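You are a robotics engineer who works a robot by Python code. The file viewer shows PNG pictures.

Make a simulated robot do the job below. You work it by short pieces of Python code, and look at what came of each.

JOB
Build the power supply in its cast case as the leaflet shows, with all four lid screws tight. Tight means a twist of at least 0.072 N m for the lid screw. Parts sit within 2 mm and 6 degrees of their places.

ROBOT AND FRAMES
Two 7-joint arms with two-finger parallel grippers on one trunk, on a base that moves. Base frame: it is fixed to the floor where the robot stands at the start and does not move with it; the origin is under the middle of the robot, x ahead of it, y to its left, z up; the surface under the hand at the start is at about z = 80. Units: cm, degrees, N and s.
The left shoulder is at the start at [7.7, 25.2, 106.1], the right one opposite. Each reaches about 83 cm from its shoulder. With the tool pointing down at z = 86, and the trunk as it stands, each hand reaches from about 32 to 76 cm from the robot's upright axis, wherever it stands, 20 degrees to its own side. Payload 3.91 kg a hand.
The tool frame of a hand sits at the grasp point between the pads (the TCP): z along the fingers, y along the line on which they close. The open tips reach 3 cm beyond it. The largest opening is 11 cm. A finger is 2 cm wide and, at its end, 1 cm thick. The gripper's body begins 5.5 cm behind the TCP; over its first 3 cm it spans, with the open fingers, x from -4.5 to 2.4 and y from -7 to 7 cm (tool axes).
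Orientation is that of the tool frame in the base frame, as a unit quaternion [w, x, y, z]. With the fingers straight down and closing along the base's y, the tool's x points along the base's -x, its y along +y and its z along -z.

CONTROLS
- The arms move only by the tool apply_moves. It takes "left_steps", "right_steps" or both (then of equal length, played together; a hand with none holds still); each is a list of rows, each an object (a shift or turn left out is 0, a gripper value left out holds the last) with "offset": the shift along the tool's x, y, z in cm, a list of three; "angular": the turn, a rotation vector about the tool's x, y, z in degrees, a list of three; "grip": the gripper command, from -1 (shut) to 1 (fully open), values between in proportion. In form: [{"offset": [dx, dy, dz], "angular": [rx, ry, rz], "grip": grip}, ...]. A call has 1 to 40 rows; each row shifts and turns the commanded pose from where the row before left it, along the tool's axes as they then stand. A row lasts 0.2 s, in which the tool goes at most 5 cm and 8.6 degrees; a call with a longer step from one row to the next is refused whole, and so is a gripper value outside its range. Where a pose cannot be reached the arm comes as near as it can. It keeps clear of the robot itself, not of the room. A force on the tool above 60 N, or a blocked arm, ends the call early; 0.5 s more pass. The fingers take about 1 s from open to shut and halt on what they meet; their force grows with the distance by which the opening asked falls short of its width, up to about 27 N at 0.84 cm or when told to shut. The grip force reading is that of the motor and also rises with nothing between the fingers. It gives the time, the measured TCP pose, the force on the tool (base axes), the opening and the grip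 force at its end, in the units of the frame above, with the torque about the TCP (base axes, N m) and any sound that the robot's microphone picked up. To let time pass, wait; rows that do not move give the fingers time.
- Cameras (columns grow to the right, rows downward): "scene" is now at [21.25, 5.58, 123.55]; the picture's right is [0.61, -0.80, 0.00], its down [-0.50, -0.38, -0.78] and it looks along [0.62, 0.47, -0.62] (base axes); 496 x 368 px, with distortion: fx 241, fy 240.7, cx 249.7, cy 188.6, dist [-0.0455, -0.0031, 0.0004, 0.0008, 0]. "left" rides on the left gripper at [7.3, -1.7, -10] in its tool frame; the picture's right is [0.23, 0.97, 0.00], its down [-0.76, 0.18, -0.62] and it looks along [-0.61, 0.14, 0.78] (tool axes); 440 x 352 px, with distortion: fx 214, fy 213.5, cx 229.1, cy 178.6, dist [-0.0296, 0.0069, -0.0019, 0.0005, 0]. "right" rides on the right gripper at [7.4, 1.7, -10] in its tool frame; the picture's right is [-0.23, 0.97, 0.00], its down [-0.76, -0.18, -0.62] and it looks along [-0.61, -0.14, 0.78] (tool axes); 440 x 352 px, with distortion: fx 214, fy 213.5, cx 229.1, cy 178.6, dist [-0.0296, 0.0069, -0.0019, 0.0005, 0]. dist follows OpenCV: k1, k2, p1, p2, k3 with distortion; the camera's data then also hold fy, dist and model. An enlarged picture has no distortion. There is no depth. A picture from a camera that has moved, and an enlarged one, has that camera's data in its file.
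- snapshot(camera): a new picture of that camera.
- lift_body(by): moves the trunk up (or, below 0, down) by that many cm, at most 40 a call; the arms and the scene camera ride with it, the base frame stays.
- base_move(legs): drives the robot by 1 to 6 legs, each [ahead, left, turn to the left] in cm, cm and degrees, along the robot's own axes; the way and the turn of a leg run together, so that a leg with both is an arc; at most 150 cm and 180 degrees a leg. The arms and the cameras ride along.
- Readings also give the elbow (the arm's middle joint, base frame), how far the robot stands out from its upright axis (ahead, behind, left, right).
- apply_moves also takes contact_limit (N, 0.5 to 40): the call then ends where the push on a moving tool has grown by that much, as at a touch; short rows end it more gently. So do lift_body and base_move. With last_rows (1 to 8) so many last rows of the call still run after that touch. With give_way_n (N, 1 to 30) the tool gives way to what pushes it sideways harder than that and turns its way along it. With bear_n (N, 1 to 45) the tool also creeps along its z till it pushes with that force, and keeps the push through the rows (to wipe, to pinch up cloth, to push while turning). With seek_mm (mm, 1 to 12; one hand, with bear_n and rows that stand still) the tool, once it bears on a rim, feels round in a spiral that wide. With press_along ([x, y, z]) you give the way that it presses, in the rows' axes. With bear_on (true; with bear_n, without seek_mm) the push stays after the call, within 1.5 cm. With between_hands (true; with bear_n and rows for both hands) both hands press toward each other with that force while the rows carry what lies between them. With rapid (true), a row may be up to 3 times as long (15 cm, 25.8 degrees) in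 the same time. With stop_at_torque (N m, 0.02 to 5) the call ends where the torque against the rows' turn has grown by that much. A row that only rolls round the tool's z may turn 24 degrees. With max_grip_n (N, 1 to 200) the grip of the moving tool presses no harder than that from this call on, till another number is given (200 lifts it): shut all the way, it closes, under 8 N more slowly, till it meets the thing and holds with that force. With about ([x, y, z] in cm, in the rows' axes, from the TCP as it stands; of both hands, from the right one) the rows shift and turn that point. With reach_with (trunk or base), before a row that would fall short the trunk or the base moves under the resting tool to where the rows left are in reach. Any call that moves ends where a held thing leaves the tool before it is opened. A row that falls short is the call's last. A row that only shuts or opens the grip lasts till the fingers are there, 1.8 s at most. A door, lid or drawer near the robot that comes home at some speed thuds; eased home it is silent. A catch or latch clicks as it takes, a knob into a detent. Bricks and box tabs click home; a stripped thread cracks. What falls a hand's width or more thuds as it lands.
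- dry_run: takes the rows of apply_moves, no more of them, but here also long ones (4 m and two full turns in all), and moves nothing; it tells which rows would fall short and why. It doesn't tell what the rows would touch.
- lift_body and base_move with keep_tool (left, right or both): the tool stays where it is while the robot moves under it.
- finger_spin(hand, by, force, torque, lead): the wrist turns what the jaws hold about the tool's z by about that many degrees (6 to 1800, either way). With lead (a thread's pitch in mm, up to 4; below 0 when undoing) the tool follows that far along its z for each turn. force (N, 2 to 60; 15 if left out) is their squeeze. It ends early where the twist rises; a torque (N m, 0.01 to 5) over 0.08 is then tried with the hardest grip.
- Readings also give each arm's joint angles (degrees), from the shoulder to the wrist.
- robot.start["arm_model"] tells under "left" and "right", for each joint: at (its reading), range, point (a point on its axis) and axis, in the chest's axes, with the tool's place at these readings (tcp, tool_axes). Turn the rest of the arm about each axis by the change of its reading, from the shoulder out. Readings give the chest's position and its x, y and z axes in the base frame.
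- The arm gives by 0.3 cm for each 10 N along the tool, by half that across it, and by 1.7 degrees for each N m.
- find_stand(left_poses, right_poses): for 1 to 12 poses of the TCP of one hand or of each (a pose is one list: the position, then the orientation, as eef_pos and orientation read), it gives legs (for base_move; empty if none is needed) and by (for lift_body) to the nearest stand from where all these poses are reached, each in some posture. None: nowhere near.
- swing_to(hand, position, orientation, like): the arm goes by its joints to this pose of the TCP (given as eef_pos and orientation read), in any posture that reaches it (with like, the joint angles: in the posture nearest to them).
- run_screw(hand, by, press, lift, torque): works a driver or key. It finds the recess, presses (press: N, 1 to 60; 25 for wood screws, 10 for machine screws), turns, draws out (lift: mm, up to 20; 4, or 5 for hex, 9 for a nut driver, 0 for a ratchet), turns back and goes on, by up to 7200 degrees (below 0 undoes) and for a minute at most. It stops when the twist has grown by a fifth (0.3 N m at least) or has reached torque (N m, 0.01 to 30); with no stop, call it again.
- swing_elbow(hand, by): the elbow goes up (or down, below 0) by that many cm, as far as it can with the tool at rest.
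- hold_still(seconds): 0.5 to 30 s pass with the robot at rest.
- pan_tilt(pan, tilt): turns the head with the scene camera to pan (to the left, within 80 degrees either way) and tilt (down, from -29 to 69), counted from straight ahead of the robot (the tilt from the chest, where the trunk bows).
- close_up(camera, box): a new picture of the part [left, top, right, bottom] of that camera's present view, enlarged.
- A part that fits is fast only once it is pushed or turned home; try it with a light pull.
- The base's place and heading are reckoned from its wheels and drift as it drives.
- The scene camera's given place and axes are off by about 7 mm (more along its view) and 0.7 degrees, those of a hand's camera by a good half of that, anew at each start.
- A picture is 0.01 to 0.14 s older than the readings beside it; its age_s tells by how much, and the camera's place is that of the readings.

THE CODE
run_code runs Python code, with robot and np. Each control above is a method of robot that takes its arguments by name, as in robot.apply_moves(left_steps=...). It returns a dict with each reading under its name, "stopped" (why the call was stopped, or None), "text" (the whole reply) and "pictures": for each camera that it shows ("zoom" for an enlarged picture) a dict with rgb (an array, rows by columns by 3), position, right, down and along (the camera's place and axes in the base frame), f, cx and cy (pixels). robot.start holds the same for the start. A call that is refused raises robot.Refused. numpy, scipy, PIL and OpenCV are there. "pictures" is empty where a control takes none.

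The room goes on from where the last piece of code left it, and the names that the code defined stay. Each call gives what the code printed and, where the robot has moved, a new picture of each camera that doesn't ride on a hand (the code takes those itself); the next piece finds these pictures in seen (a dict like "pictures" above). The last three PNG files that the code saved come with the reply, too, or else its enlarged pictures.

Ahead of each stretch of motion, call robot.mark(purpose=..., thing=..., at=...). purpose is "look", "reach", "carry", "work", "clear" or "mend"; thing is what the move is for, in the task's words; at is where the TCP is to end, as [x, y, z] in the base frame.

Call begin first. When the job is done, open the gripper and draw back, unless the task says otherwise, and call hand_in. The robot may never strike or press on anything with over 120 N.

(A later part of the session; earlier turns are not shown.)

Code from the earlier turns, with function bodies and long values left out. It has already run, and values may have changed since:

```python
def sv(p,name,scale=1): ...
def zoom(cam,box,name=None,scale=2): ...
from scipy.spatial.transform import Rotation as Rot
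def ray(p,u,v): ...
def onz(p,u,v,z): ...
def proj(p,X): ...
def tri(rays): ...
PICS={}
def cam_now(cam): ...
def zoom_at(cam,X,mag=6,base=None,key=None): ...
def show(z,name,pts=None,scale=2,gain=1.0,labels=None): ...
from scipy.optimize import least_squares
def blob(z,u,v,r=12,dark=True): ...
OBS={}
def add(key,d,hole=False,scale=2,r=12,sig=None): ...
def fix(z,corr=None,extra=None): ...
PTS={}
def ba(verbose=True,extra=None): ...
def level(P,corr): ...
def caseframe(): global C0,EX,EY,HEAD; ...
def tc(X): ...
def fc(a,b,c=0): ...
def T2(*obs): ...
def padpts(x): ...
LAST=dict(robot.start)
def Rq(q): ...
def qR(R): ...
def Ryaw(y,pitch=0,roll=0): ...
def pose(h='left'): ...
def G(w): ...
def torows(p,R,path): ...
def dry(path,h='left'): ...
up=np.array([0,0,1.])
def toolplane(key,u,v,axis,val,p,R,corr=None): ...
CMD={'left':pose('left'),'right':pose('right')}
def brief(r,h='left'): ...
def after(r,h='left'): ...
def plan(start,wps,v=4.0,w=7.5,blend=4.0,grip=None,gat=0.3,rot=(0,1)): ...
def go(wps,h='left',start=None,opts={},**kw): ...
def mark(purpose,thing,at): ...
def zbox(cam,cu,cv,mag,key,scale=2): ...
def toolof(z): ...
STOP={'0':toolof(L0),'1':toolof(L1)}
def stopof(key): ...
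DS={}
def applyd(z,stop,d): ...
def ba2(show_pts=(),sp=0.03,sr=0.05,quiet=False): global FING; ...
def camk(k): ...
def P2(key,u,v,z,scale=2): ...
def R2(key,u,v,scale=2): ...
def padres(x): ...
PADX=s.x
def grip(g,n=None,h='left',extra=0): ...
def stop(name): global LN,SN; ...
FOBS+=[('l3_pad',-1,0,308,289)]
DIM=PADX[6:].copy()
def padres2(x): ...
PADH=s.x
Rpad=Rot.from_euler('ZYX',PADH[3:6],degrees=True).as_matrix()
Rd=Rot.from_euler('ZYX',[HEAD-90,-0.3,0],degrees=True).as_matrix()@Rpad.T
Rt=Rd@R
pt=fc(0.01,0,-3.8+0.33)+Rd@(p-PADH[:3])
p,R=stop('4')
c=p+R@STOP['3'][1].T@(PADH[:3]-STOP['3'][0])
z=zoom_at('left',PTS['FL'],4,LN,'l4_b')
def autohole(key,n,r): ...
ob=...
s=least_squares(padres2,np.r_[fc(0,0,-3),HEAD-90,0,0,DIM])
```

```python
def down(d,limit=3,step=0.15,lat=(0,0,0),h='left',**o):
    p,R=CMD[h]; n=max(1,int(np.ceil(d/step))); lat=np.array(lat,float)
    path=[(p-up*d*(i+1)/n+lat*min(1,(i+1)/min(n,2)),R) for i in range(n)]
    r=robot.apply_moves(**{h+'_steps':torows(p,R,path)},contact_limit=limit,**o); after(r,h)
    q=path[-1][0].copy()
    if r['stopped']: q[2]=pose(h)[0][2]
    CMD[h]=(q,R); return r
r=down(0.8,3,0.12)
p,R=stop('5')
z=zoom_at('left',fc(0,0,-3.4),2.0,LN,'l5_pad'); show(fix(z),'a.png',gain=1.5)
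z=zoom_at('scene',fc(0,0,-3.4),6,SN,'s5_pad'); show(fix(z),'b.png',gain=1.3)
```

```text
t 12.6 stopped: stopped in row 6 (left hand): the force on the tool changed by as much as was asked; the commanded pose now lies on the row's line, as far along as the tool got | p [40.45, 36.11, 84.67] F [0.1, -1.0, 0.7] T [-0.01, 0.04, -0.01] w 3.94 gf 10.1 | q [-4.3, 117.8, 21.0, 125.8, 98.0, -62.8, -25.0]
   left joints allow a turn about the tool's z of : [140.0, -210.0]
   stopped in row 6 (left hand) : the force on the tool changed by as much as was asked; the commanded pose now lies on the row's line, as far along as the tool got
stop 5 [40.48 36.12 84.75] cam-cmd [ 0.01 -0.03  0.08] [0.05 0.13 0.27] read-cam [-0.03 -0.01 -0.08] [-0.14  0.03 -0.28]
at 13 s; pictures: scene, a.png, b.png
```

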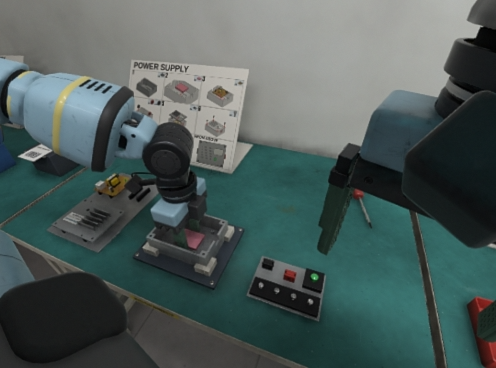

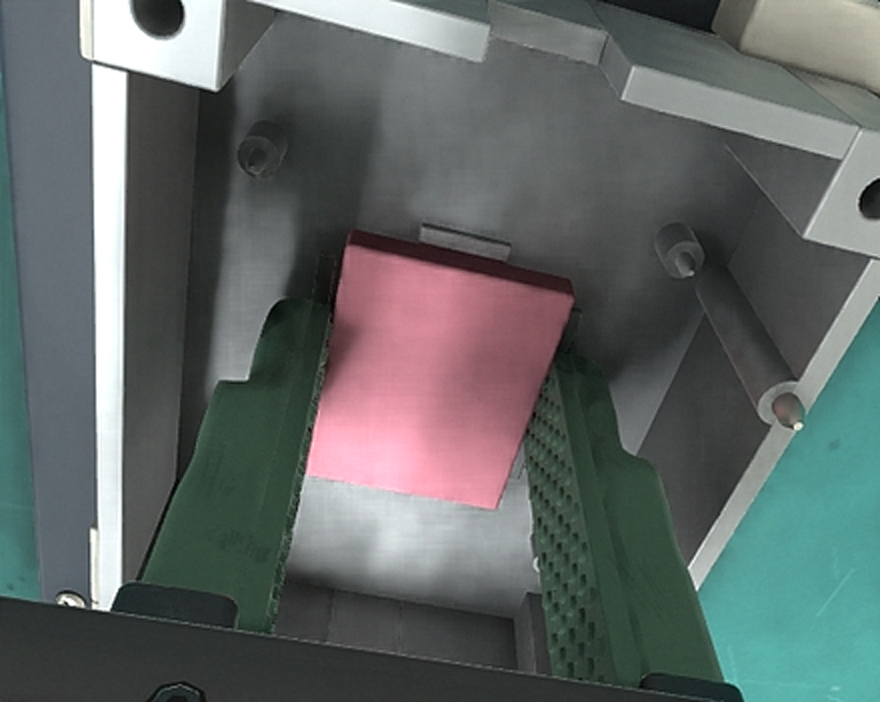

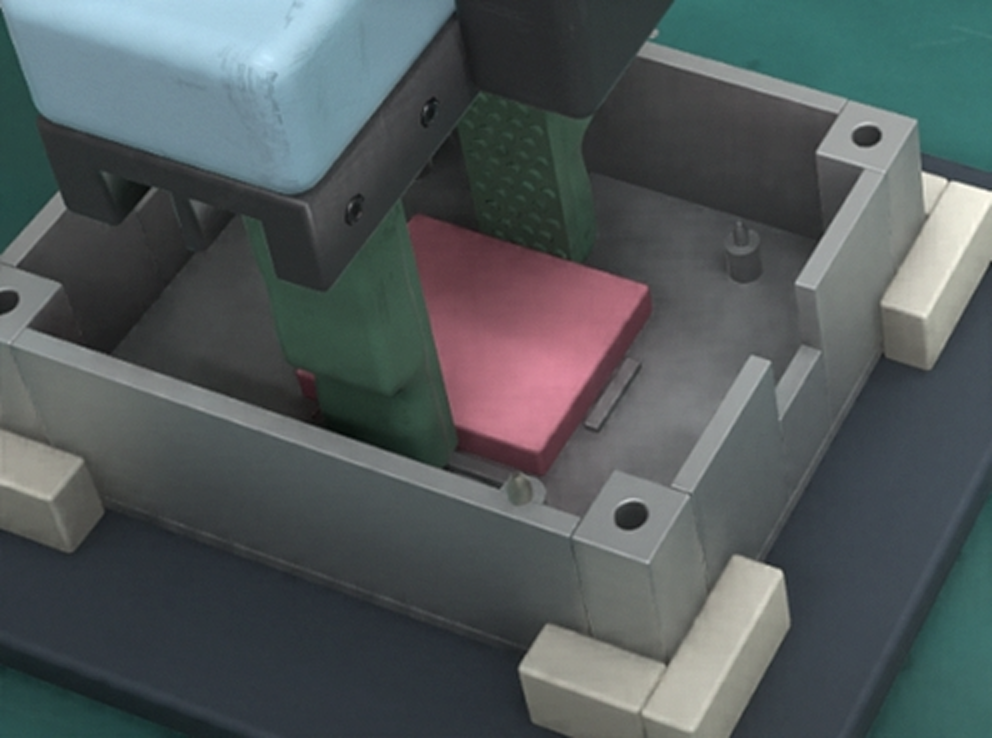

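```python
B0=(PTS['pcbFR']+PTS['pcbNL'])/2; d=PTS['pcbFR']-PTS['pcbNR']; BH=np.degrees(np.arctan2(d[1],d[0])); RB=Rot.from_euler('Z',BH,degrees=True).as_matrix()
print(B0,BH)
PTS['pcbFL']=P2('l1_board',513,559,PTS['pcbFR'][2]); PTS['tFL']=P2('l1_board',490,420,PTS['tNL'][2])
B0=np.mean([PTS[n] for n in('pcbFR','pcbNL','pcbNR','pcbFL')],0)
for n in ('pcbFR','pcbNL','pcbNR','pcbFL','pcNR','pcFR','pcNL','tNR','tNL','tFR','tFL','cap','cap2','relNR','relFR','relFL'): print(n,RB.T@(PTS[n]-B0))
print('bobbin',RB.T@(T2(('l1_board',441,258),('l0_board',503,381))[0]-B0), 'base',RB.T@(T2(('l1_board',336,382),('l0_board',424,424))[0]-B0))
print('conn',RB.T@(P2('l1_board',518,469,B0[2]+0.9)-B0))
```

```text
[40.46 67.45 81.74] 16.871490372073648
pcbFR [ 3.58 -3.52  0.02]
pcbNL [-3.55  3.56 -0.07]
pcbNR [-3.61 -3.52  0.02]
pcbFL [3.59 3.49 0.02]
pcNR [-3.92 -3.84 -0.  ]
pcFR [ 3.91 -3.86 -0.03]
pcNL [-3.85  3.91 -0.07]
tNR [-1.49 -0.48  2.48]
tNL [-1.49  0.49  2.51]
tFR [ 1.49 -0.51  2.55]
tFL [1.45 0.53 2.51]
cap [-2.71 -1.99  1.6 ]
cap2 [3.23 1.67 1.17]
relNR [-3.34  1.49  1.5 ]
relFR [-1.44  1.51  1.5 ]
relFL [-1.44  2.98  1.49]
bobbin [-0.96 -0.74  1.42] base [ 1.28 -1.33  0.14]
conn [1.97 2.34 0.9 ]
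at 13 s; pictures: none, as the robot has not moved
```

```python
p0=CMD['left'][0]
mark('clear','thermal pad',p0+up*6)
grip(G(4.6))
Rb=Ryaw(BH-90); tb=B0+up*(1.2+3.0)-Rb@[-0.1,0,0]; pre=tb+up*4
mark('reach','circuit board',pre)
go([(p0+up*8.5,None),(pre+up*3.3,None),(pre,Rb)],blend=3.5)
p,R=stop('6'); sv(LN,'a.png',2)
z=zoom_at('left',B0,2.0,LN,'l6_b'); show(fix(z),'b.png',gain=1.3,pts=[PTS[n] for n in('pcbFR','pcbNL','pcbNR','pcbFL','tNR','tNL','tFR','tFL')])
z=zoom_at('scene',fc(0,0,-3.4),6,SN,'s6_pad'); show(fix(z),'c.png',gain=1.3)
```

```text
t 13.2 stopped: None | p [40.44, 36.11, 84.67] F [0.2, -0.6, -0.6] T [0.02, -0.01, -0.01] w 4.64 gf 0.1 | q [-4.4, 117.8, 21.0, 125.8, 98.0, -62.8, -25.0]
   left_mean force : [0.0, 0.17, 0.28]
   right_mean force : [0.14, -0.01, 0.12]
   left joints allow a turn about the tool's z of : [140.0, -210.0]
t 16.2 stopped: None | p [40.41, 67.37, 89.79] F [-0.5, 0.1, 0.3] T [0.03, 0.03, 0.02] w 4.64 gf 0.2 | q [25.4, 92.9, 8.2, 78.2, 92.4, -91.9, -84.5]
   left joints allow a turn about the tool's z of : [80.0, -260.0]
13 rows; read-aim [-0.02 -0.15 -0.17] [ 0.23  0.12 -0.04]
stop 6 [40.53 67.42 89.85] cam-cmd [ 0.11 -0.1  -0.11] [0.14 0.13 0.03] read-cam [-0.12 -0.05 -0.06] [ 0.09 -0.02 -0.06]
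at 16 s; pictures: scene, a.png, b.png, c.png
```

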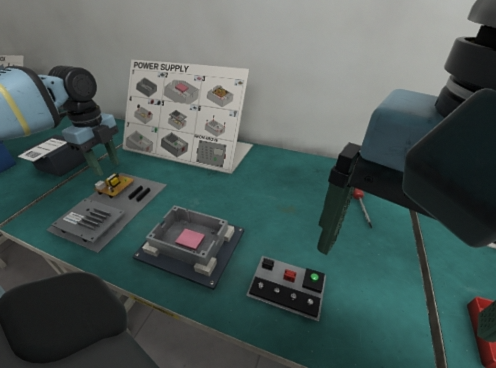

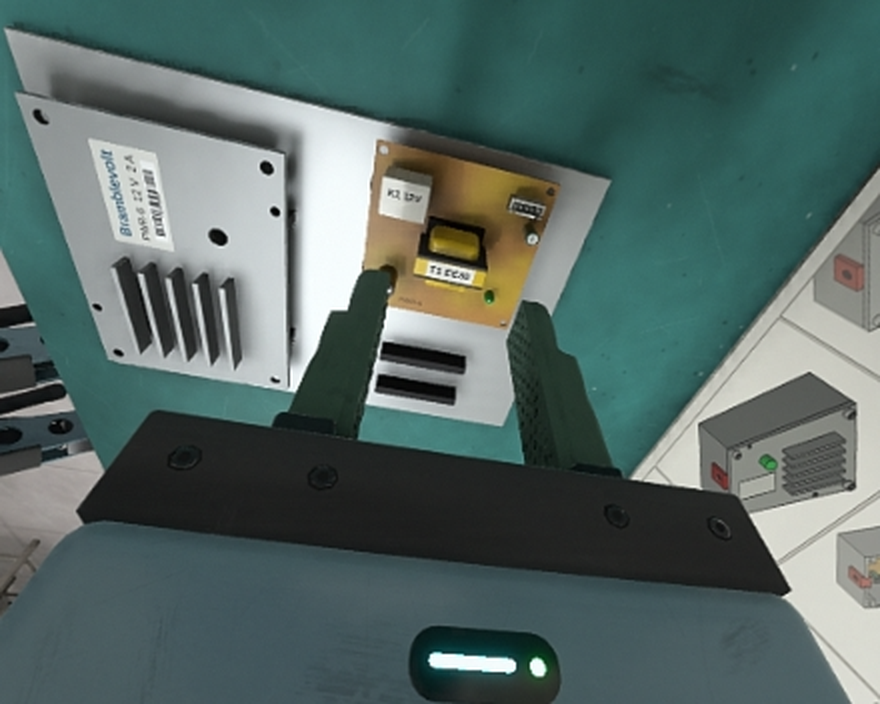

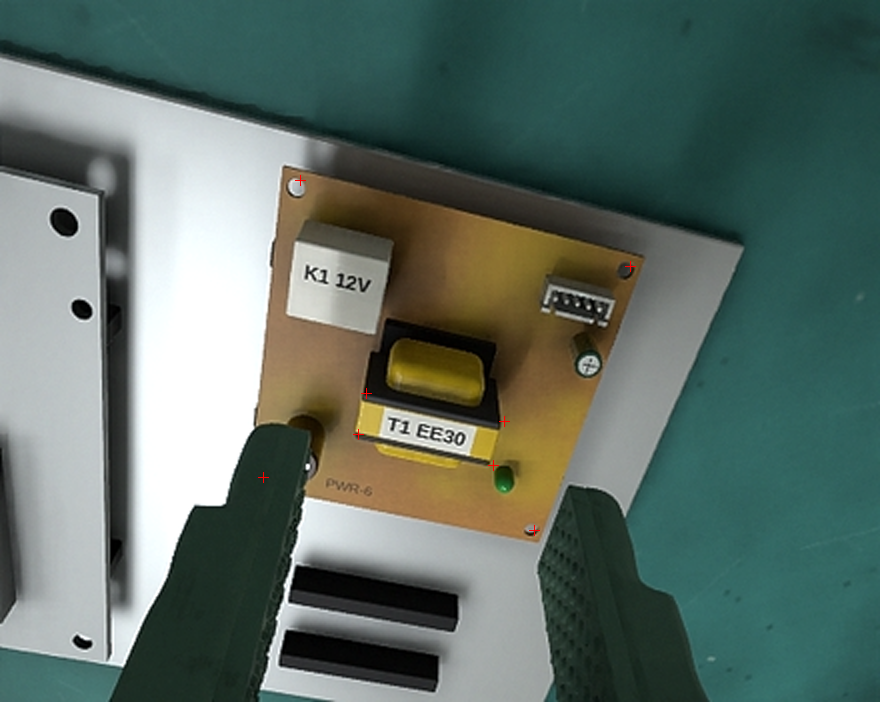

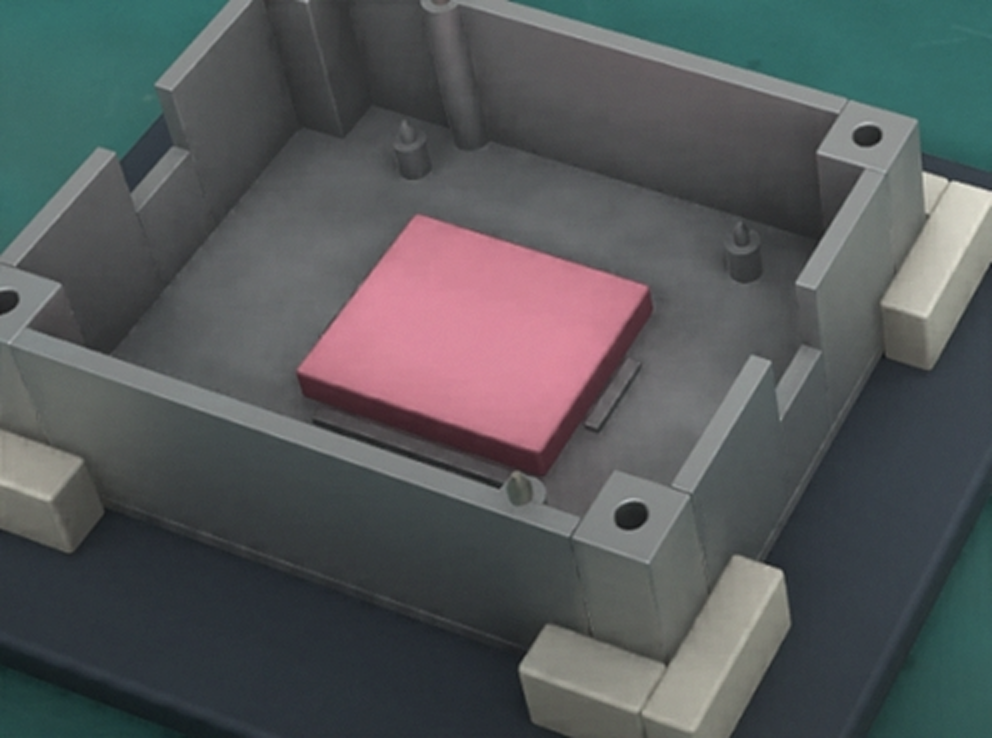

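```python
add('l6_b',dict(pcbNL=(296,186),pcbFL=(626,270),pcbFR=(530,529),cap2=(589,365),trFL=(744,246),lFR=(83,642),tNL=(364,396),tFL=(500,424),tFR=(489,466),tNR=(356,437),pcNL=(284,166),pcFL=(644,256),pcFR=(538,541)),sig=0.6)
add('l6_b',dict(lFL=(64,221),lpF=(82,309)),True,r=10)
FOBS+=[('l6_b',-1,0,311,431),('l6_b',1,0,570,485)]
OBS.pop(('s1_board','tNR'))
z=zbox('left',170,290,3.2,'l6_lid'); show(z,'a.png',gain=1.2)
ba2(['pcbNR','pcbNL','pcbFR','pcbFL'],quiet=True,sp=0.06,sr=0.12)
def true(s):
    p,R=STOP[s]; d=DS[s]; return p+d[:3],Rot.from_rotvec(np.radians(d[3:])).as_matrix()@R
p,R=true('6'); print('true-cmd',p-CMD['left'][0],np.degrees(Rot.from_matrix(R@CMD['left'][1].T).as_rotvec()))
B0=np.mean([PTS[n] for n in('pcbFR','pcbNL','pcbNR','pcbFL')],0); d=PTS['pcbFR']-PTS['pcbNR']+PTS['pcbFL']-PTS['pcbNL']; BH=np.degrees(np.arctan2(d[1],d[0])); RB=Rot.from_euler('Z',BH,degrees=True).as_matrix(); print(B0,BH)
BM={n:RB.T@(PTS[n]-B0) for n in ('pcbFR','pcbNL','pcbNR','pcbFL','pcNR','pcFR','pcNL','pcFL','tNR','tNL','tFR','tFL','cap','cap2','relNR','relFR','relFL','relNL')}
for n in BM: print(n,BM[n])
dry([(tb,Rb),(tb+up*9,Rb),(fc(0,0,9),Ryaw(HEAD-179.9)),(fc(0,0,1.2),Ryaw(HEAD-179.9))])
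```

```text
scene [ 0.03  0.01  1.13 -0.68  0.12 -0.23] sd [0.09 0.1  0.12 0.07 0.08 0.08]
left [ 0.16 -0.41 -0.89 -0.23  0.14  0.01] sd [0.03 0.07 0.09 0.1  0.1  0.08]
right [ 0.19 -0.09 -0.12  0.22  0.04  0.07] sd [0.14 0.15 0.14 0.19 0.17 0.12]
stop 0 [ 0.03 -0.01 -0.02  0.07 -0.03  0.01]
stop 1 [-0.   -0.05 -0.04 -0.09 -0.01 -0.02]
stop 3 [-0.03  0.04 -0.01 -0.07  0.07  0.08]
stop 4 [ 0.   -0.05 -0.01  0.03 -0.06 -0.03]
stop 6 [ 0.    0.06  0.12  0.   -0.    0.01]
fing [ 0.81 -1.14  2.99  0.09] [0.05 0.06 0.09 0.02] cost 45.151008572525214
finger res [0.5  0.48 1.19 0.34 1.05 0.73 0.21 0.74 0.54 0.85 0.03 0.23 0.34 0.29]
pcbNR [38.02 62.95 81.76] [0.05 0.05 0.1 ]
pcbNL [36.   69.69 81.7 ] [0.05 0.06 0.1 ]
pcbFR [44.88 65.04 81.74] [0.05 0.06 0.1 ]
pcbFL [42.88 71.73 81.75] [0.06 0.06 0.11]
C0 [40.48 35.93 85.2 ] head 16.70 dims 8.575 11.947
true-cmd [ 0.11 -0.04  0.01] [0.14 0.13 0.04]
[40.44 67.35 81.74] 16.74127713396304
pcbFR [ 3.58 -3.49  0.  ]
pcbNL [-3.58  3.51 -0.04]
pcbNR [-3.59 -3.51  0.02]
pcbFL [3.59 3.49 0.01]
pcNR [-3.9  -3.83 -0.  ]
pcFR [ 3.91 -3.84 -0.04]
pcNL [-3.88  3.84 -0.02]
pcFL [ 3.9   3.86 -0.02]
tNR [-1.46 -0.5   2.49]
tNL [-1.47  0.49  2.51]
tFR [ 1.49 -0.5   2.55]
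tFL [1.46 0.52 2.53]
cap [-2.69 -1.98  1.59]
cap2 [3.23 1.68 1.16]
relNR [-3.33  1.49  1.49]
relFR [-1.43  1.51  1.48]
relFL [-1.43  2.98  1.48]
relNL [-3.34  2.92  1.53]
every row is in reach
at 16 s; pictures: scene, a.png
```

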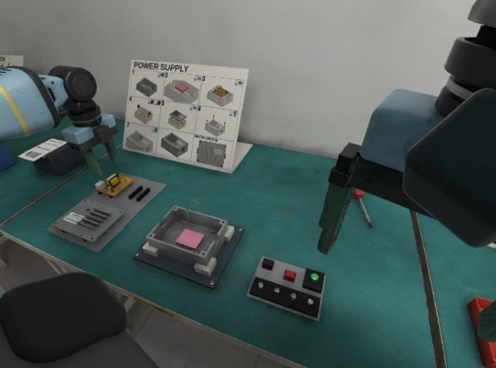

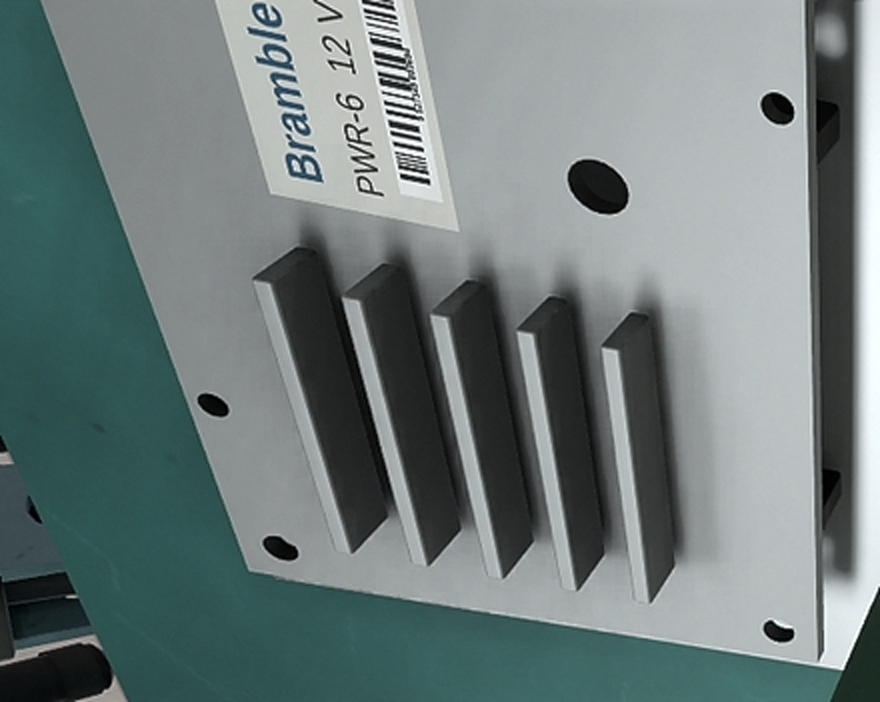

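```python
CMD['left']=true('6')
Rb=Ryaw(BH-90); tb=B0+up*(1.25+3.0)-Rb@[-0.15,0,0]
mark('reach','circuit board',tb)
r=go([(tb,Rb)],v=1.5)
if not r['stopped'] and abs(r['left_ft_force'][2])<3:
    grip(-1,20)
    if 2.6<LAST['left_width']<3.2:
        Rc=Ryaw(HEAD-180); above=fc(0,0,1.3+4.25)-Rc@[-0.15,0,0]
        mark('carry','circuit board',above)
        go([(tb+up*8,None),(above+up*3,None),(above,Rc)],rot=(0.1,0.92),blend=4)
        p,R=stop('7'); sv(LN,'a.png',2)
        z=zoom_at('left',p+R@[0,0,4.2],1.6,LN,'l7_b'); show(fix(z),'b.png',gain=1.2)
        z=zoom_at('scene',p+R@[0,0,5.5],5,SN,'s7_b'); show(fix(z),'c.png',gain=1.3)
```

```text
t 17.5 stopped: None | p [40.23, 67.43, 85.96] F [-0.1, -0.8, 0.9] T [-0.01, 0.01, -0.03] w 4.64 gf 0.1 | q [23.7, 90.2, 6.5, 78.5, 90.9, -87.8, -84.7]
   left joints allow a turn about the tool's z of : [80.0, -260.0]
5 rows; read-aim [-0.17 -0.07 -0.03] [-0.21 -0.28  0.09]
t 18.9 stopped: None | p [40.23, 67.41, 85.99] F [0.8, 0.6, 0.3] T [0.03, 0.07, 0.04] w 2.95 gf 16.6 | q [23.7, 90.3, 6.5, 78.5, 90.9, -87.7, -84.7]
   left_mean force : [-0.13, -0.04, 0.13]
   right_mean force : [0.1, 0.12, -0.03]
   left joints allow a turn about the tool's z of : [80.0, -260.0]
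t 22.6 stopped: None | p [40.32, 36.14, 90.82] F [0.6, -0.6, -1.0] T [0.03, -0.01, -0.01] w 2.95 gf 16.2 | q [4.9, 115.4, 23.6, 126.0, 105.0, -72.1, -118.6]
   left joints allow a turn about the tool's z of : [50.0, -310.0]
16 rows; read-aim [-0.31  0.17  0.07] [ 0.15 -0.21 -0.02]
stop 7 [40.39 36.07 90.8 ] cam-cmd [-0.23  0.1   0.06] [ 0.07 -0.28  0.01] read-cam [-0.07  0.07  0.02] [ 0.08  0.07 -0.04]
at 23 s; pictures: scene, a.png, b.png, c.png
```

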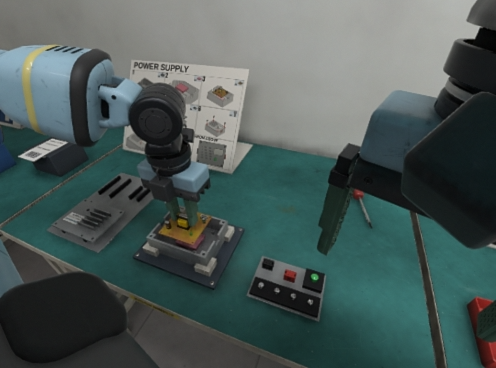

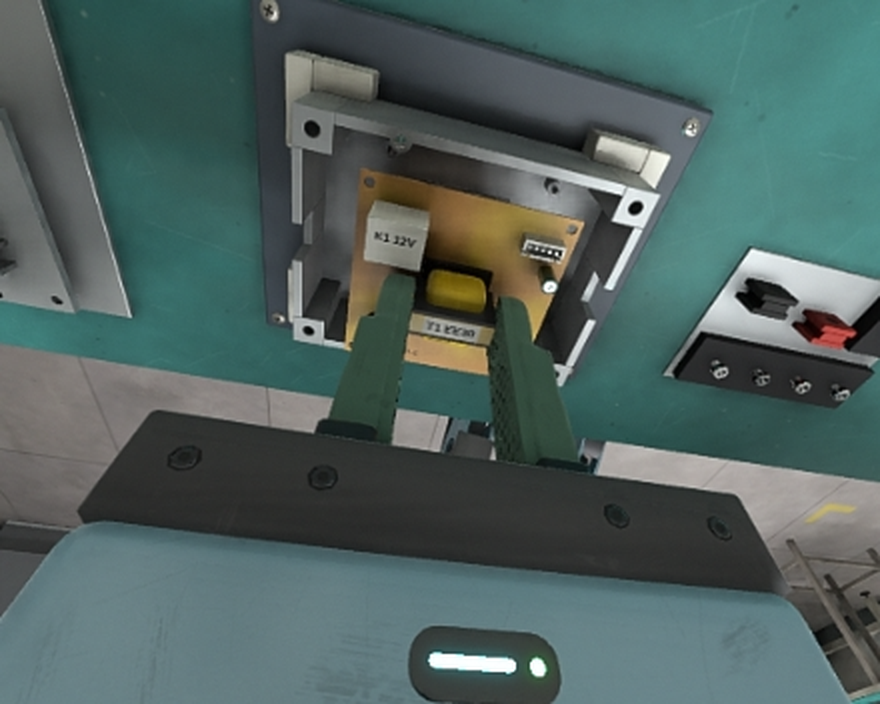

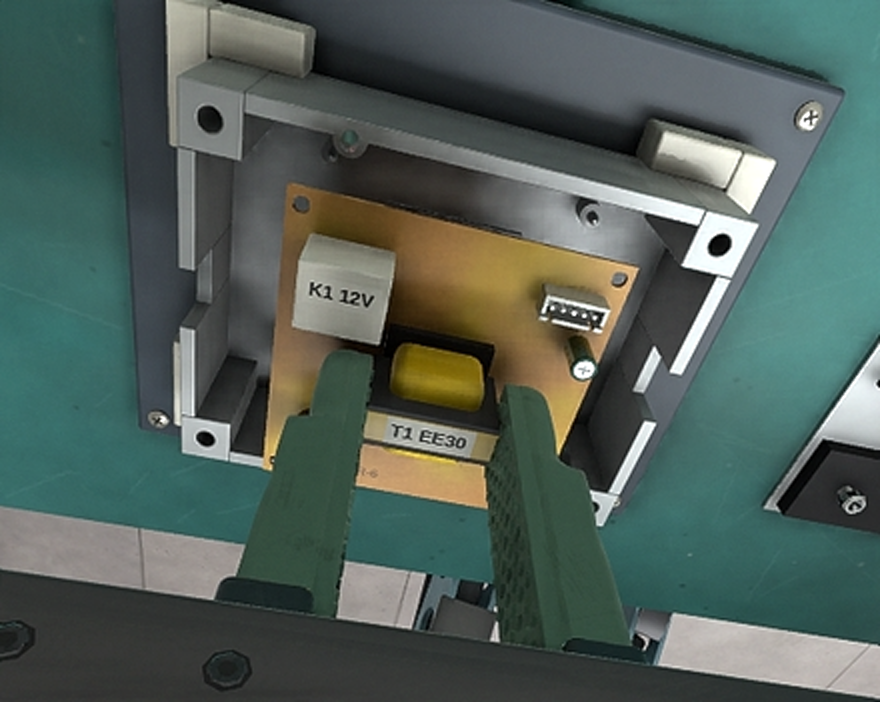

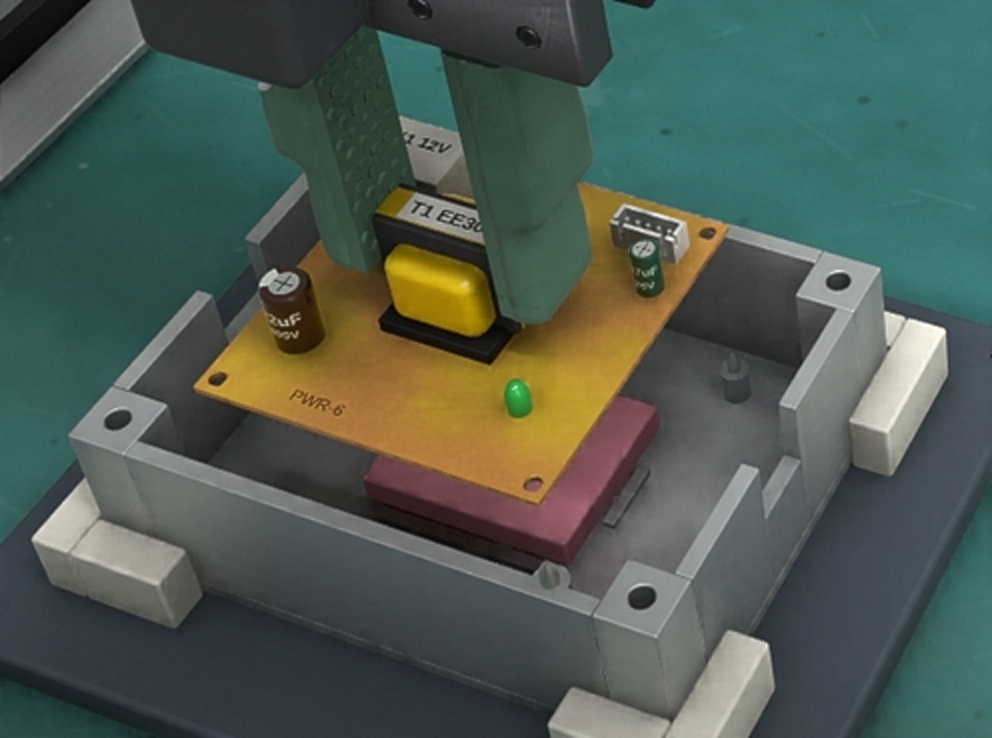

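```python
z=zbox('left',350,140,4,'l7_a'); show(fix(z),'a.png',gain=1.4,pts=[PTS[n] for n in('FL','bFL','pinF')])
z=zbox('left',610,205,4,'l7_c'); show(fix(z),'b.png',gain=1.2,pts=[PTS[n] for n in('FR','bFR','jFR')])
z=zbox('left',775,330,4,'l7_box'); show(fix(z),'c.png',gain=1.3,pts=[PTS[n] for n in('s1','s2','s3','s4')])
```

```text
at 23 s; pictures: a.png, b.png, c.png
```

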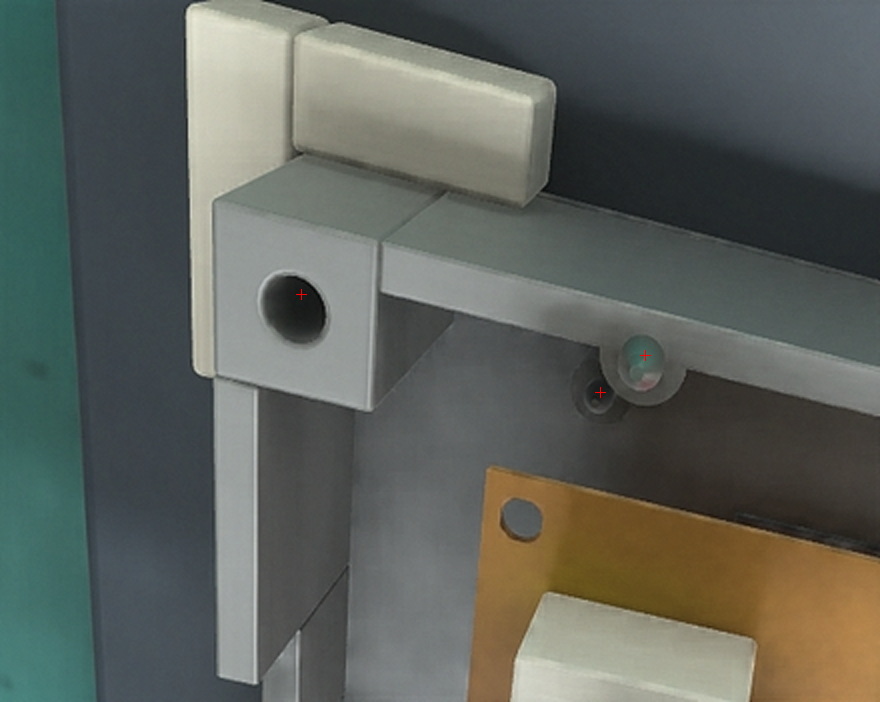

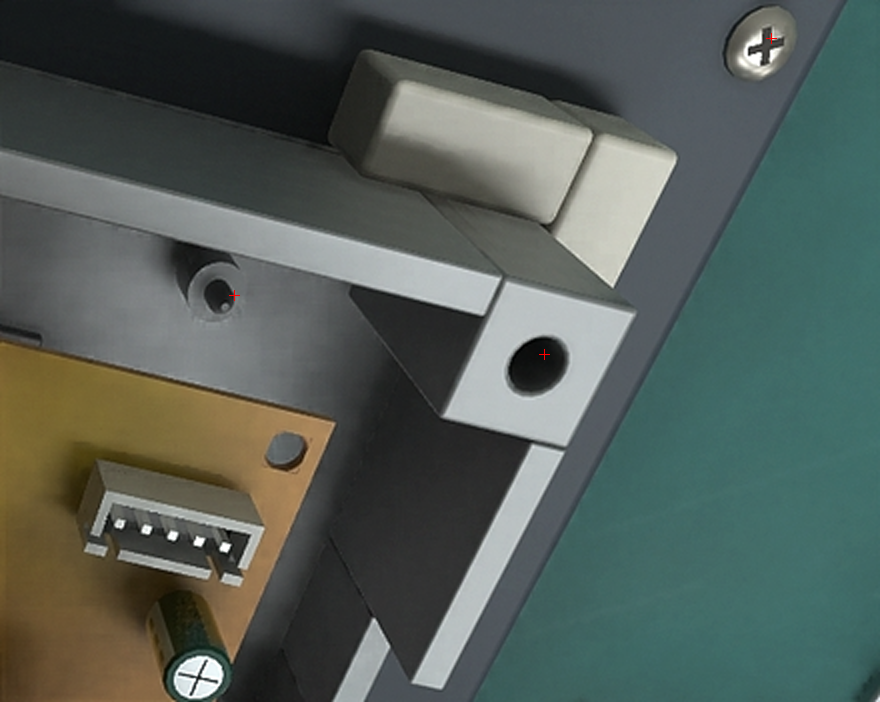

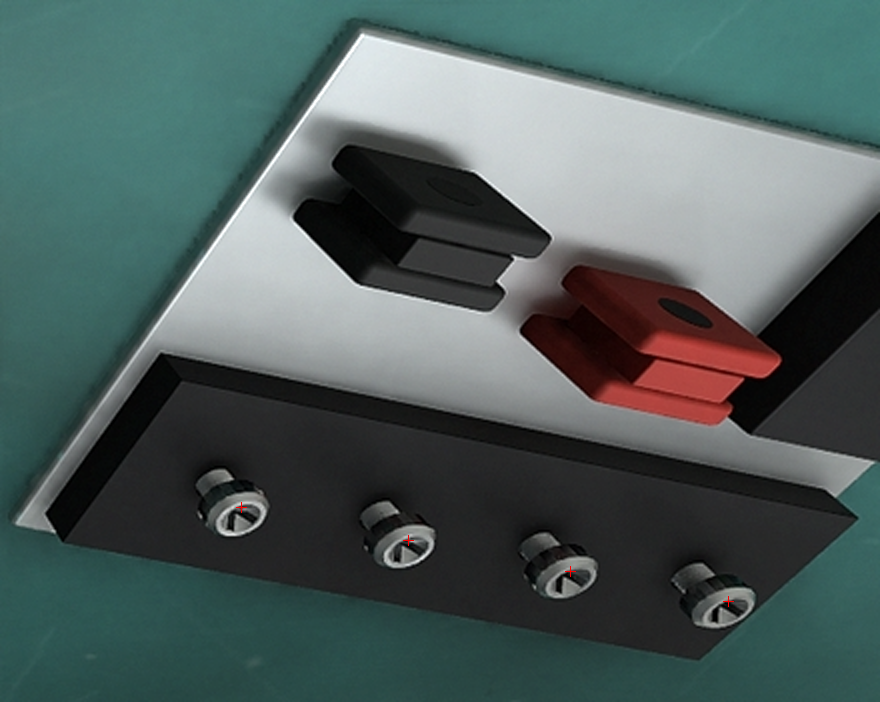

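```python
add('l7_a',dict(FL=(293.5,309),bFL=(595,405)),sig=0.6)
add('l7_c',dict(FR=(537.5,366),bFR=(224,307),jFR=(766,46)),sig=0.6)
add('l7_b',dict(NL=(206,439)),True,r=8); add('l7_b',dict(jNL=(157,420)),sig=0.6)
add('l7_box',dict(s1=(240,518),s2=(406,550),s3=(567,582),s4=(727,612),bkFL=(182,379),bkNL=(63,542),bkFR=(858,518),bkNR=(700,659),lbNL=(750,433)),sig=1)
FOBS+=[('l7_b',-1,0,372,355),('l7_b',1,0,506,385)]
ba2(['FL','FR','s1','s4'],quiet=True,sp=0.06,sr=0.12)
p,R=true('7'); print('true-cmd',p-CMD['left'][0],np.degrees(Rot.from_matrix(R@CMD['left'][1].T).as_rotvec()))
def fitpose(M,obs,x0,prior=None):
    def f(x):
        Rm=Rot.from_euler('ZYX',x[3:6],degrees=True).as_matrix()
        e=np.concatenate([proj(camk(k),x[:3]+Rm@M[n])[0]-[(u+.5)/2-.5,(v+.5)/2-.5] for k,n,u,v in obs])
        return e if prior is None else np.r_[e,(x-x0)/prior]
    s=least_squares(f,np.array(x0,float),loss='soft_l1'); print('res',np.hypot(*s.fun[:2*len(obs)].reshape(-1,2).T)); return s.x
obB=[('l7_a','pcbNL',522,519.5),('l7_a','pcNL',486,471),('l7_c','pcbFL',286,451),('l7_c','pcFL',336,422),('l7_c','cap2',198,678),('l7_b','relFR',379,344),('l7_b','relNR',292,326),('s7_b','pcbNR',217,379),('s7_b','pcbFR',533,484),('s7_b','pcbFL',707,233),('s7_b','cap',283,283),('s7_b','cap2',644,248),('s7_b','pcNR',193,385),('s7_b','pcFR',541,501),('s7_b','pcFL',727,226)]
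xb=fitpose(BM,obB,np.r_[fc(0,0,1.3),HEAD-90,0,0]); print(tc(xb[:3]),xb[3]+90-HEAD,xb[4:],'in tool',R.T@(xb[:3]-p))
for n in('bFL','bFR'): print(n,tc(PTS[n]))
print('bNL',tc(P2('l3_a',373,474,PTS['bFL'][2])))
Rm=Rot.from_euler('ZYX',xb[3:6],degrees=True).as_matrix()
for n in('pcbNL','pcbFL','pcbNR','pcbFR'): print(n,tc(xb[:3]+Rm@BM[n]))
```

```text
scene [-0.02 -0.    1.11 -0.68  0.12 -0.23] sd [0.08 0.09 0.12 0.07 0.08 0.07]
left [ 0.17 -0.44 -0.92 -0.26  0.11 -0.  ] sd [0.03 0.06 0.08 0.08 0.08 0.08]
right [ 0.23 -0.11 -0.17  0.2   0.01  0.07] sd [0.13 0.14 0.14 0.19 0.17 0.11]
stop 0 [ 0.04  0.02 -0.01  0.09 -0.01  0.02]
stop 1 [-0.   -0.03 -0.04 -0.08  0.01 -0.03]
stop 3 [-0.05  0.02 -0.01 -0.08  0.06  0.08]
stop 4 [-0.02 -0.07 -0.    0.03 -0.07 -0.04]
stop 6 [-0.01  0.04  0.14  0.   -0.    0.02]
stop 7 [ 0.05 -0.   -0.03  0.04  0.04 -0.02]
fing [ 0.85 -1.1   2.98  0.09] [0.04 0.04 0.09 0.02] cost 54.55729766747635
finger res [0.5  0.49 1.16 0.34 0.99 0.66 0.23 0.7  0.52 0.84 0.04 0.22 0.37 0.29 0.51 0.86]
FL [42.84 42.91 85.22] [0.03 0.03 0.09]
FR [46.27 31.46 85.22] [0.04 0.04 0.09]
s1 [41.17 18.01 81.9 ] [0.05 0.06 0.1 ]
s4 [43.75  9.41 81.9 ] [0.06 0.08 0.1 ]
C0 [40.45 35.95 85.22] head 16.70 dims 8.566 11.945
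true-cmd [-0.19  0.1   0.03] [ 0.11 -0.23 -0.  ]
res [1.06 1.04 0.46 1.64 0.81 0.9  0.34 0.81 0.64 0.67 0.52 0.27 1.01 1.29 1.05]
[-0.09  0.14  1.41] 0.05746684812921288 [0.03 0.02] in tool [-0.13 -0.02  4.14]
bFL [ 3.49  3.58 -2.42]
bFR [ 3.51 -3.55 -2.4 ]
bNL [-3.46  3.6  -2.42]
pcbNL [3.42 3.73 1.37]
pcbFL [ 3.41 -3.45  1.42]
pcbNR [-3.61  3.73  1.43]
pcbFR [-3.58 -3.44  1.41]
at 23 s; pictures: none, as the robot has not moved
```

```python
CMD['left']=true('7'); p,R=CMD['left']
pt=p+fc(0.015,0.015,-2.05)-xb[:3]
mark('carry','circuit board',pt-up*0.85)
go([(pt+up*2.4,None),(pt,R)],v=1.2,blend=0.8)
p,R=stop('8')
z=zoom_at('left',fc(3.8,4.6,-1.5),3.5,LN,'l8_a'); show(fix(z),'a.png',gain=1.6,pts=[PTS[n] for n in('FL','bFL')])
z=zoom_at('left',fc(3.8,-4.6,-1.5),3.5,LN,'l8_c'); show(fix(z),'b.png',gain=1.4,pts=[PTS[n] for n in('FR','bFR','jFR')])
z=zoom_at('scene',fc(0,-1,-2),6,SN,'s8_b'); show(fix(z),'c.png',gain=1.4)
```

```text
t 23.8 stopped: None | p [40.47, 35.93, 87.18] F [-0.4, 0.4, -1.1] T [0.01, 0.01, -0.01] w 2.95 gf 16.4 | q [-0.8, 116.4, 22.6, 126.1, 100.7, -66.7, -116.9]
   left joints allow a turn about the tool's z of : [50.0, -300.0]
5 rows; read-aim [-0.11 -0.05 -0.13] [ 0.04  0.02 -0.02]
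stop 8 [40.67 36.07 87.26] cam-cmd [ 0.1   0.09 -0.05] [-0.01  0.04  0.09] read-cam [-0.2  -0.14 -0.08] [ 0.06 -0.02 -0.11]
at 24 s; pictures: scene, a.png, b.png, c.png
```

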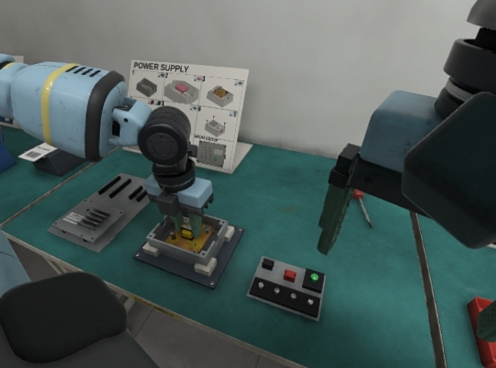

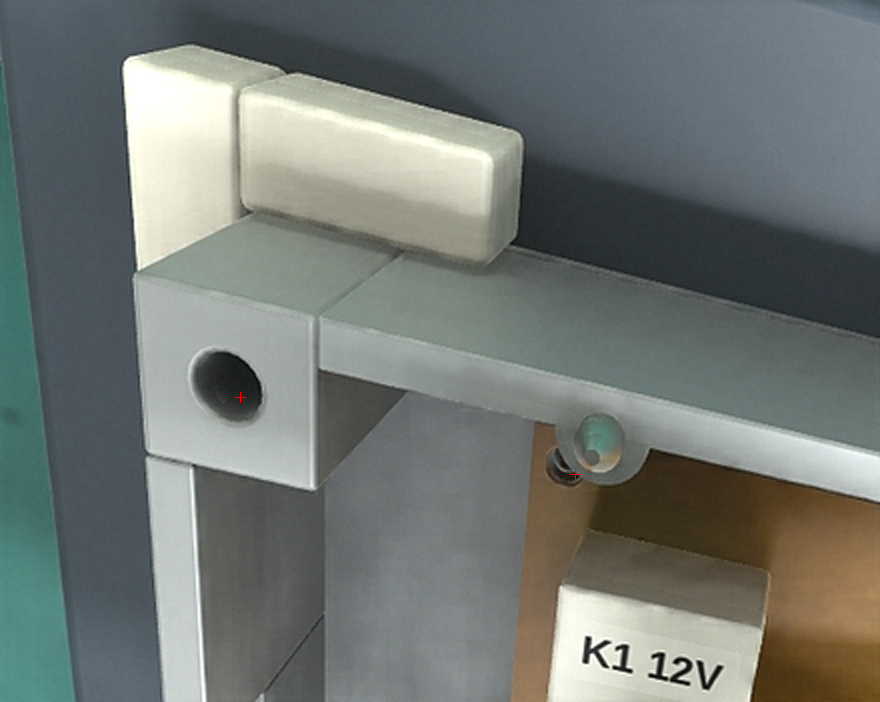

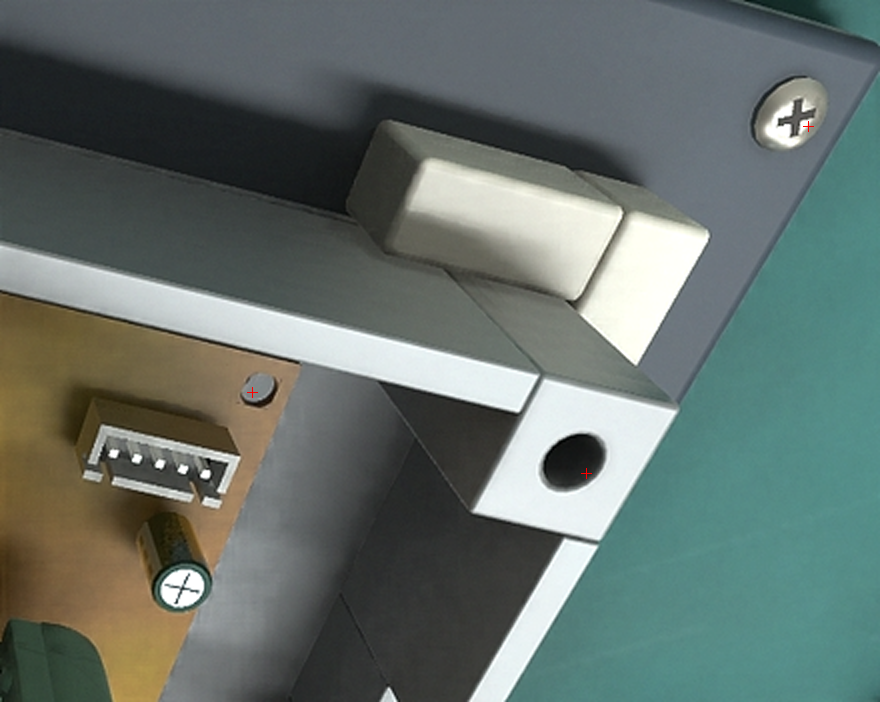

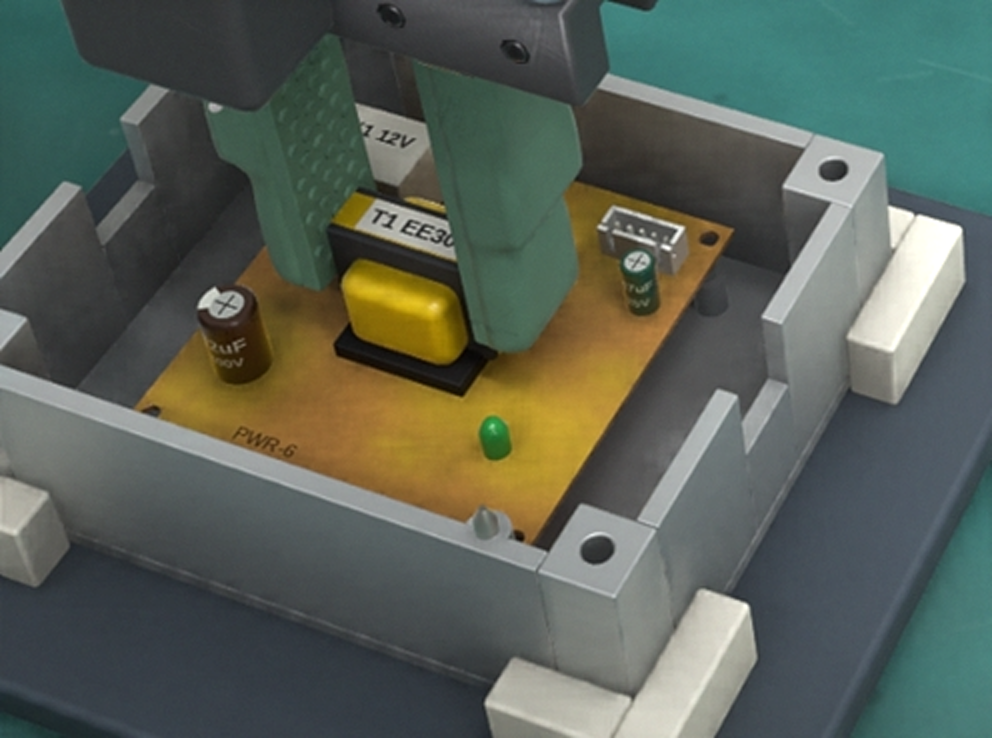

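```python
def locate(s,sp=0.08,sr=0.12):
    ob=[(k,n,OBS[(k,n)]) for k,n in OBS if PICS[k]['cam']=='left' and stopof(k)==s and n in PTS]
    def f(d): return np.r_[np.concatenate([(proj(applyd(fix(PICS[k]),s,d),PTS[n])[0]-o[:2])/o[2] for k,n,o in ob]),d[:3]/sp,d[3:]/sr]
    r=least_squares(f,np.zeros(6),loss='soft_l1',f_scale=2); DS[s]=r.x; p,R=true(s)
    print('locate',s,r.x,'res',np.hypot(*r.fun[:-6].reshape(-1,2).T),'true-cmd',p-CMD['left'][0],np.degrees(Rot.from_matrix(R@CMD['left'][1].T).as_rotvec())); return p,R
add('l8_a',dict(FL=(226,385)),sig=0.6); add('l8_c',dict(FR=(573.5,462),jFR=(797,118)),sig=0.6)
z=zoom_at('left',PTS['NL'],3.5,LN,'l8_d'); autohole('l8_d','NL',22)
p,R=locate('8')
obB=[('l8_c','pcbFL',258,390),('l8_c','cap2',182,588),('l8_a','pcbNL',566,467),('s8_b','pcbFL',709,239),('s8_b','cap',226,304),('s8_b','cap2',637,261),('s8_b','pcFL',733,229)]
xb=fitpose(BM,obB,np.r_[fc(0,0,-2.05),HEAD-90,0,0],prior=np.array([1,1,1,.3,.1,.1])); print(tc(xb[:3]),xb[3]+90-HEAD,xb[4:],'in tool',R.T@(xb[:3]-p))
show(camk('l8_d'),'a.png',pts=[PTS['NL']],scale=1)
```

```text
l8_d NL pred (np.float64(230.7), np.float64(187.9)) got (np.float64(226.78623452294246), np.float64(183.5473871085215), np.float64(10.45274454067381))
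locate 8 [-0.   -0.13  0.07  0.03  0.02 -0.02] res [1.1  0.33 0.83 0.9 ] true-cmd [ 0.1  -0.04  0.02] [0.02 0.06 0.06]
res [0.78 0.72 1.38 0.52 0.58 0.6  0.52]
[ 0.09 -0.05 -2.04] 0.16501943364406557 [ 0.01 -0.01] in tool [-0.13 -0.02  4.15]
at 24 s; pictures: a.png
```

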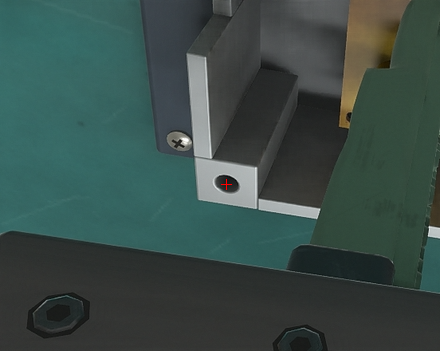

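```python
CMD['left']=true('8')
r=down(1.2,5,0.12,lat=-0.06*EX+0.05*EY)
p,R=stop('9')
z=zoom_at('left',fc(3.8,4.6,-1.5),3.5,LN,'l9_a'); show(fix(z),'a.png',gain=1.8)
z=zoom_at('left',fc(3.8,-4.6,-1.5),3.5,LN,'l9_c'); show(fix(z),'b.png',gain=1.4)
z=zoom_at('scene',fc(0,-1,-2),6,SN,'s9_b'); show(fix(z),'c.png',gain=1.4)
```

```text
t 26.1 stopped: stopped in row 9 (left hand): the force on the tool changed by as much as was asked; the commanded pose now lies on the row's line, as far along as the tool got | p [40.42, 35.94, 86.4] F [-0.5, 0.8, 0.2] T [0.01, 0.03, 0.04] w 2.95 gf 16.9 | q [-1.8, 116.5, 22.4, 126.1, 99.9, -65.7, -116.5]
   left joints allow a turn about the tool's z of : [50.0, -300.0]
   stopped in row 9 (left hand) : the force on the tool changed by as much as was asked; the commanded pose now lies on the row's line, as far along as the tool got
stop 9 [40.49 36.01 86.53] cam-cmd [-0.11  0.04  0.13] [-0.02 -0.04  0.05] read-cam [-0.07 -0.07 -0.13] [ 0.05  0.   -0.02]
at 26 s; pictures: scene, a.png, b.png, c.png
```

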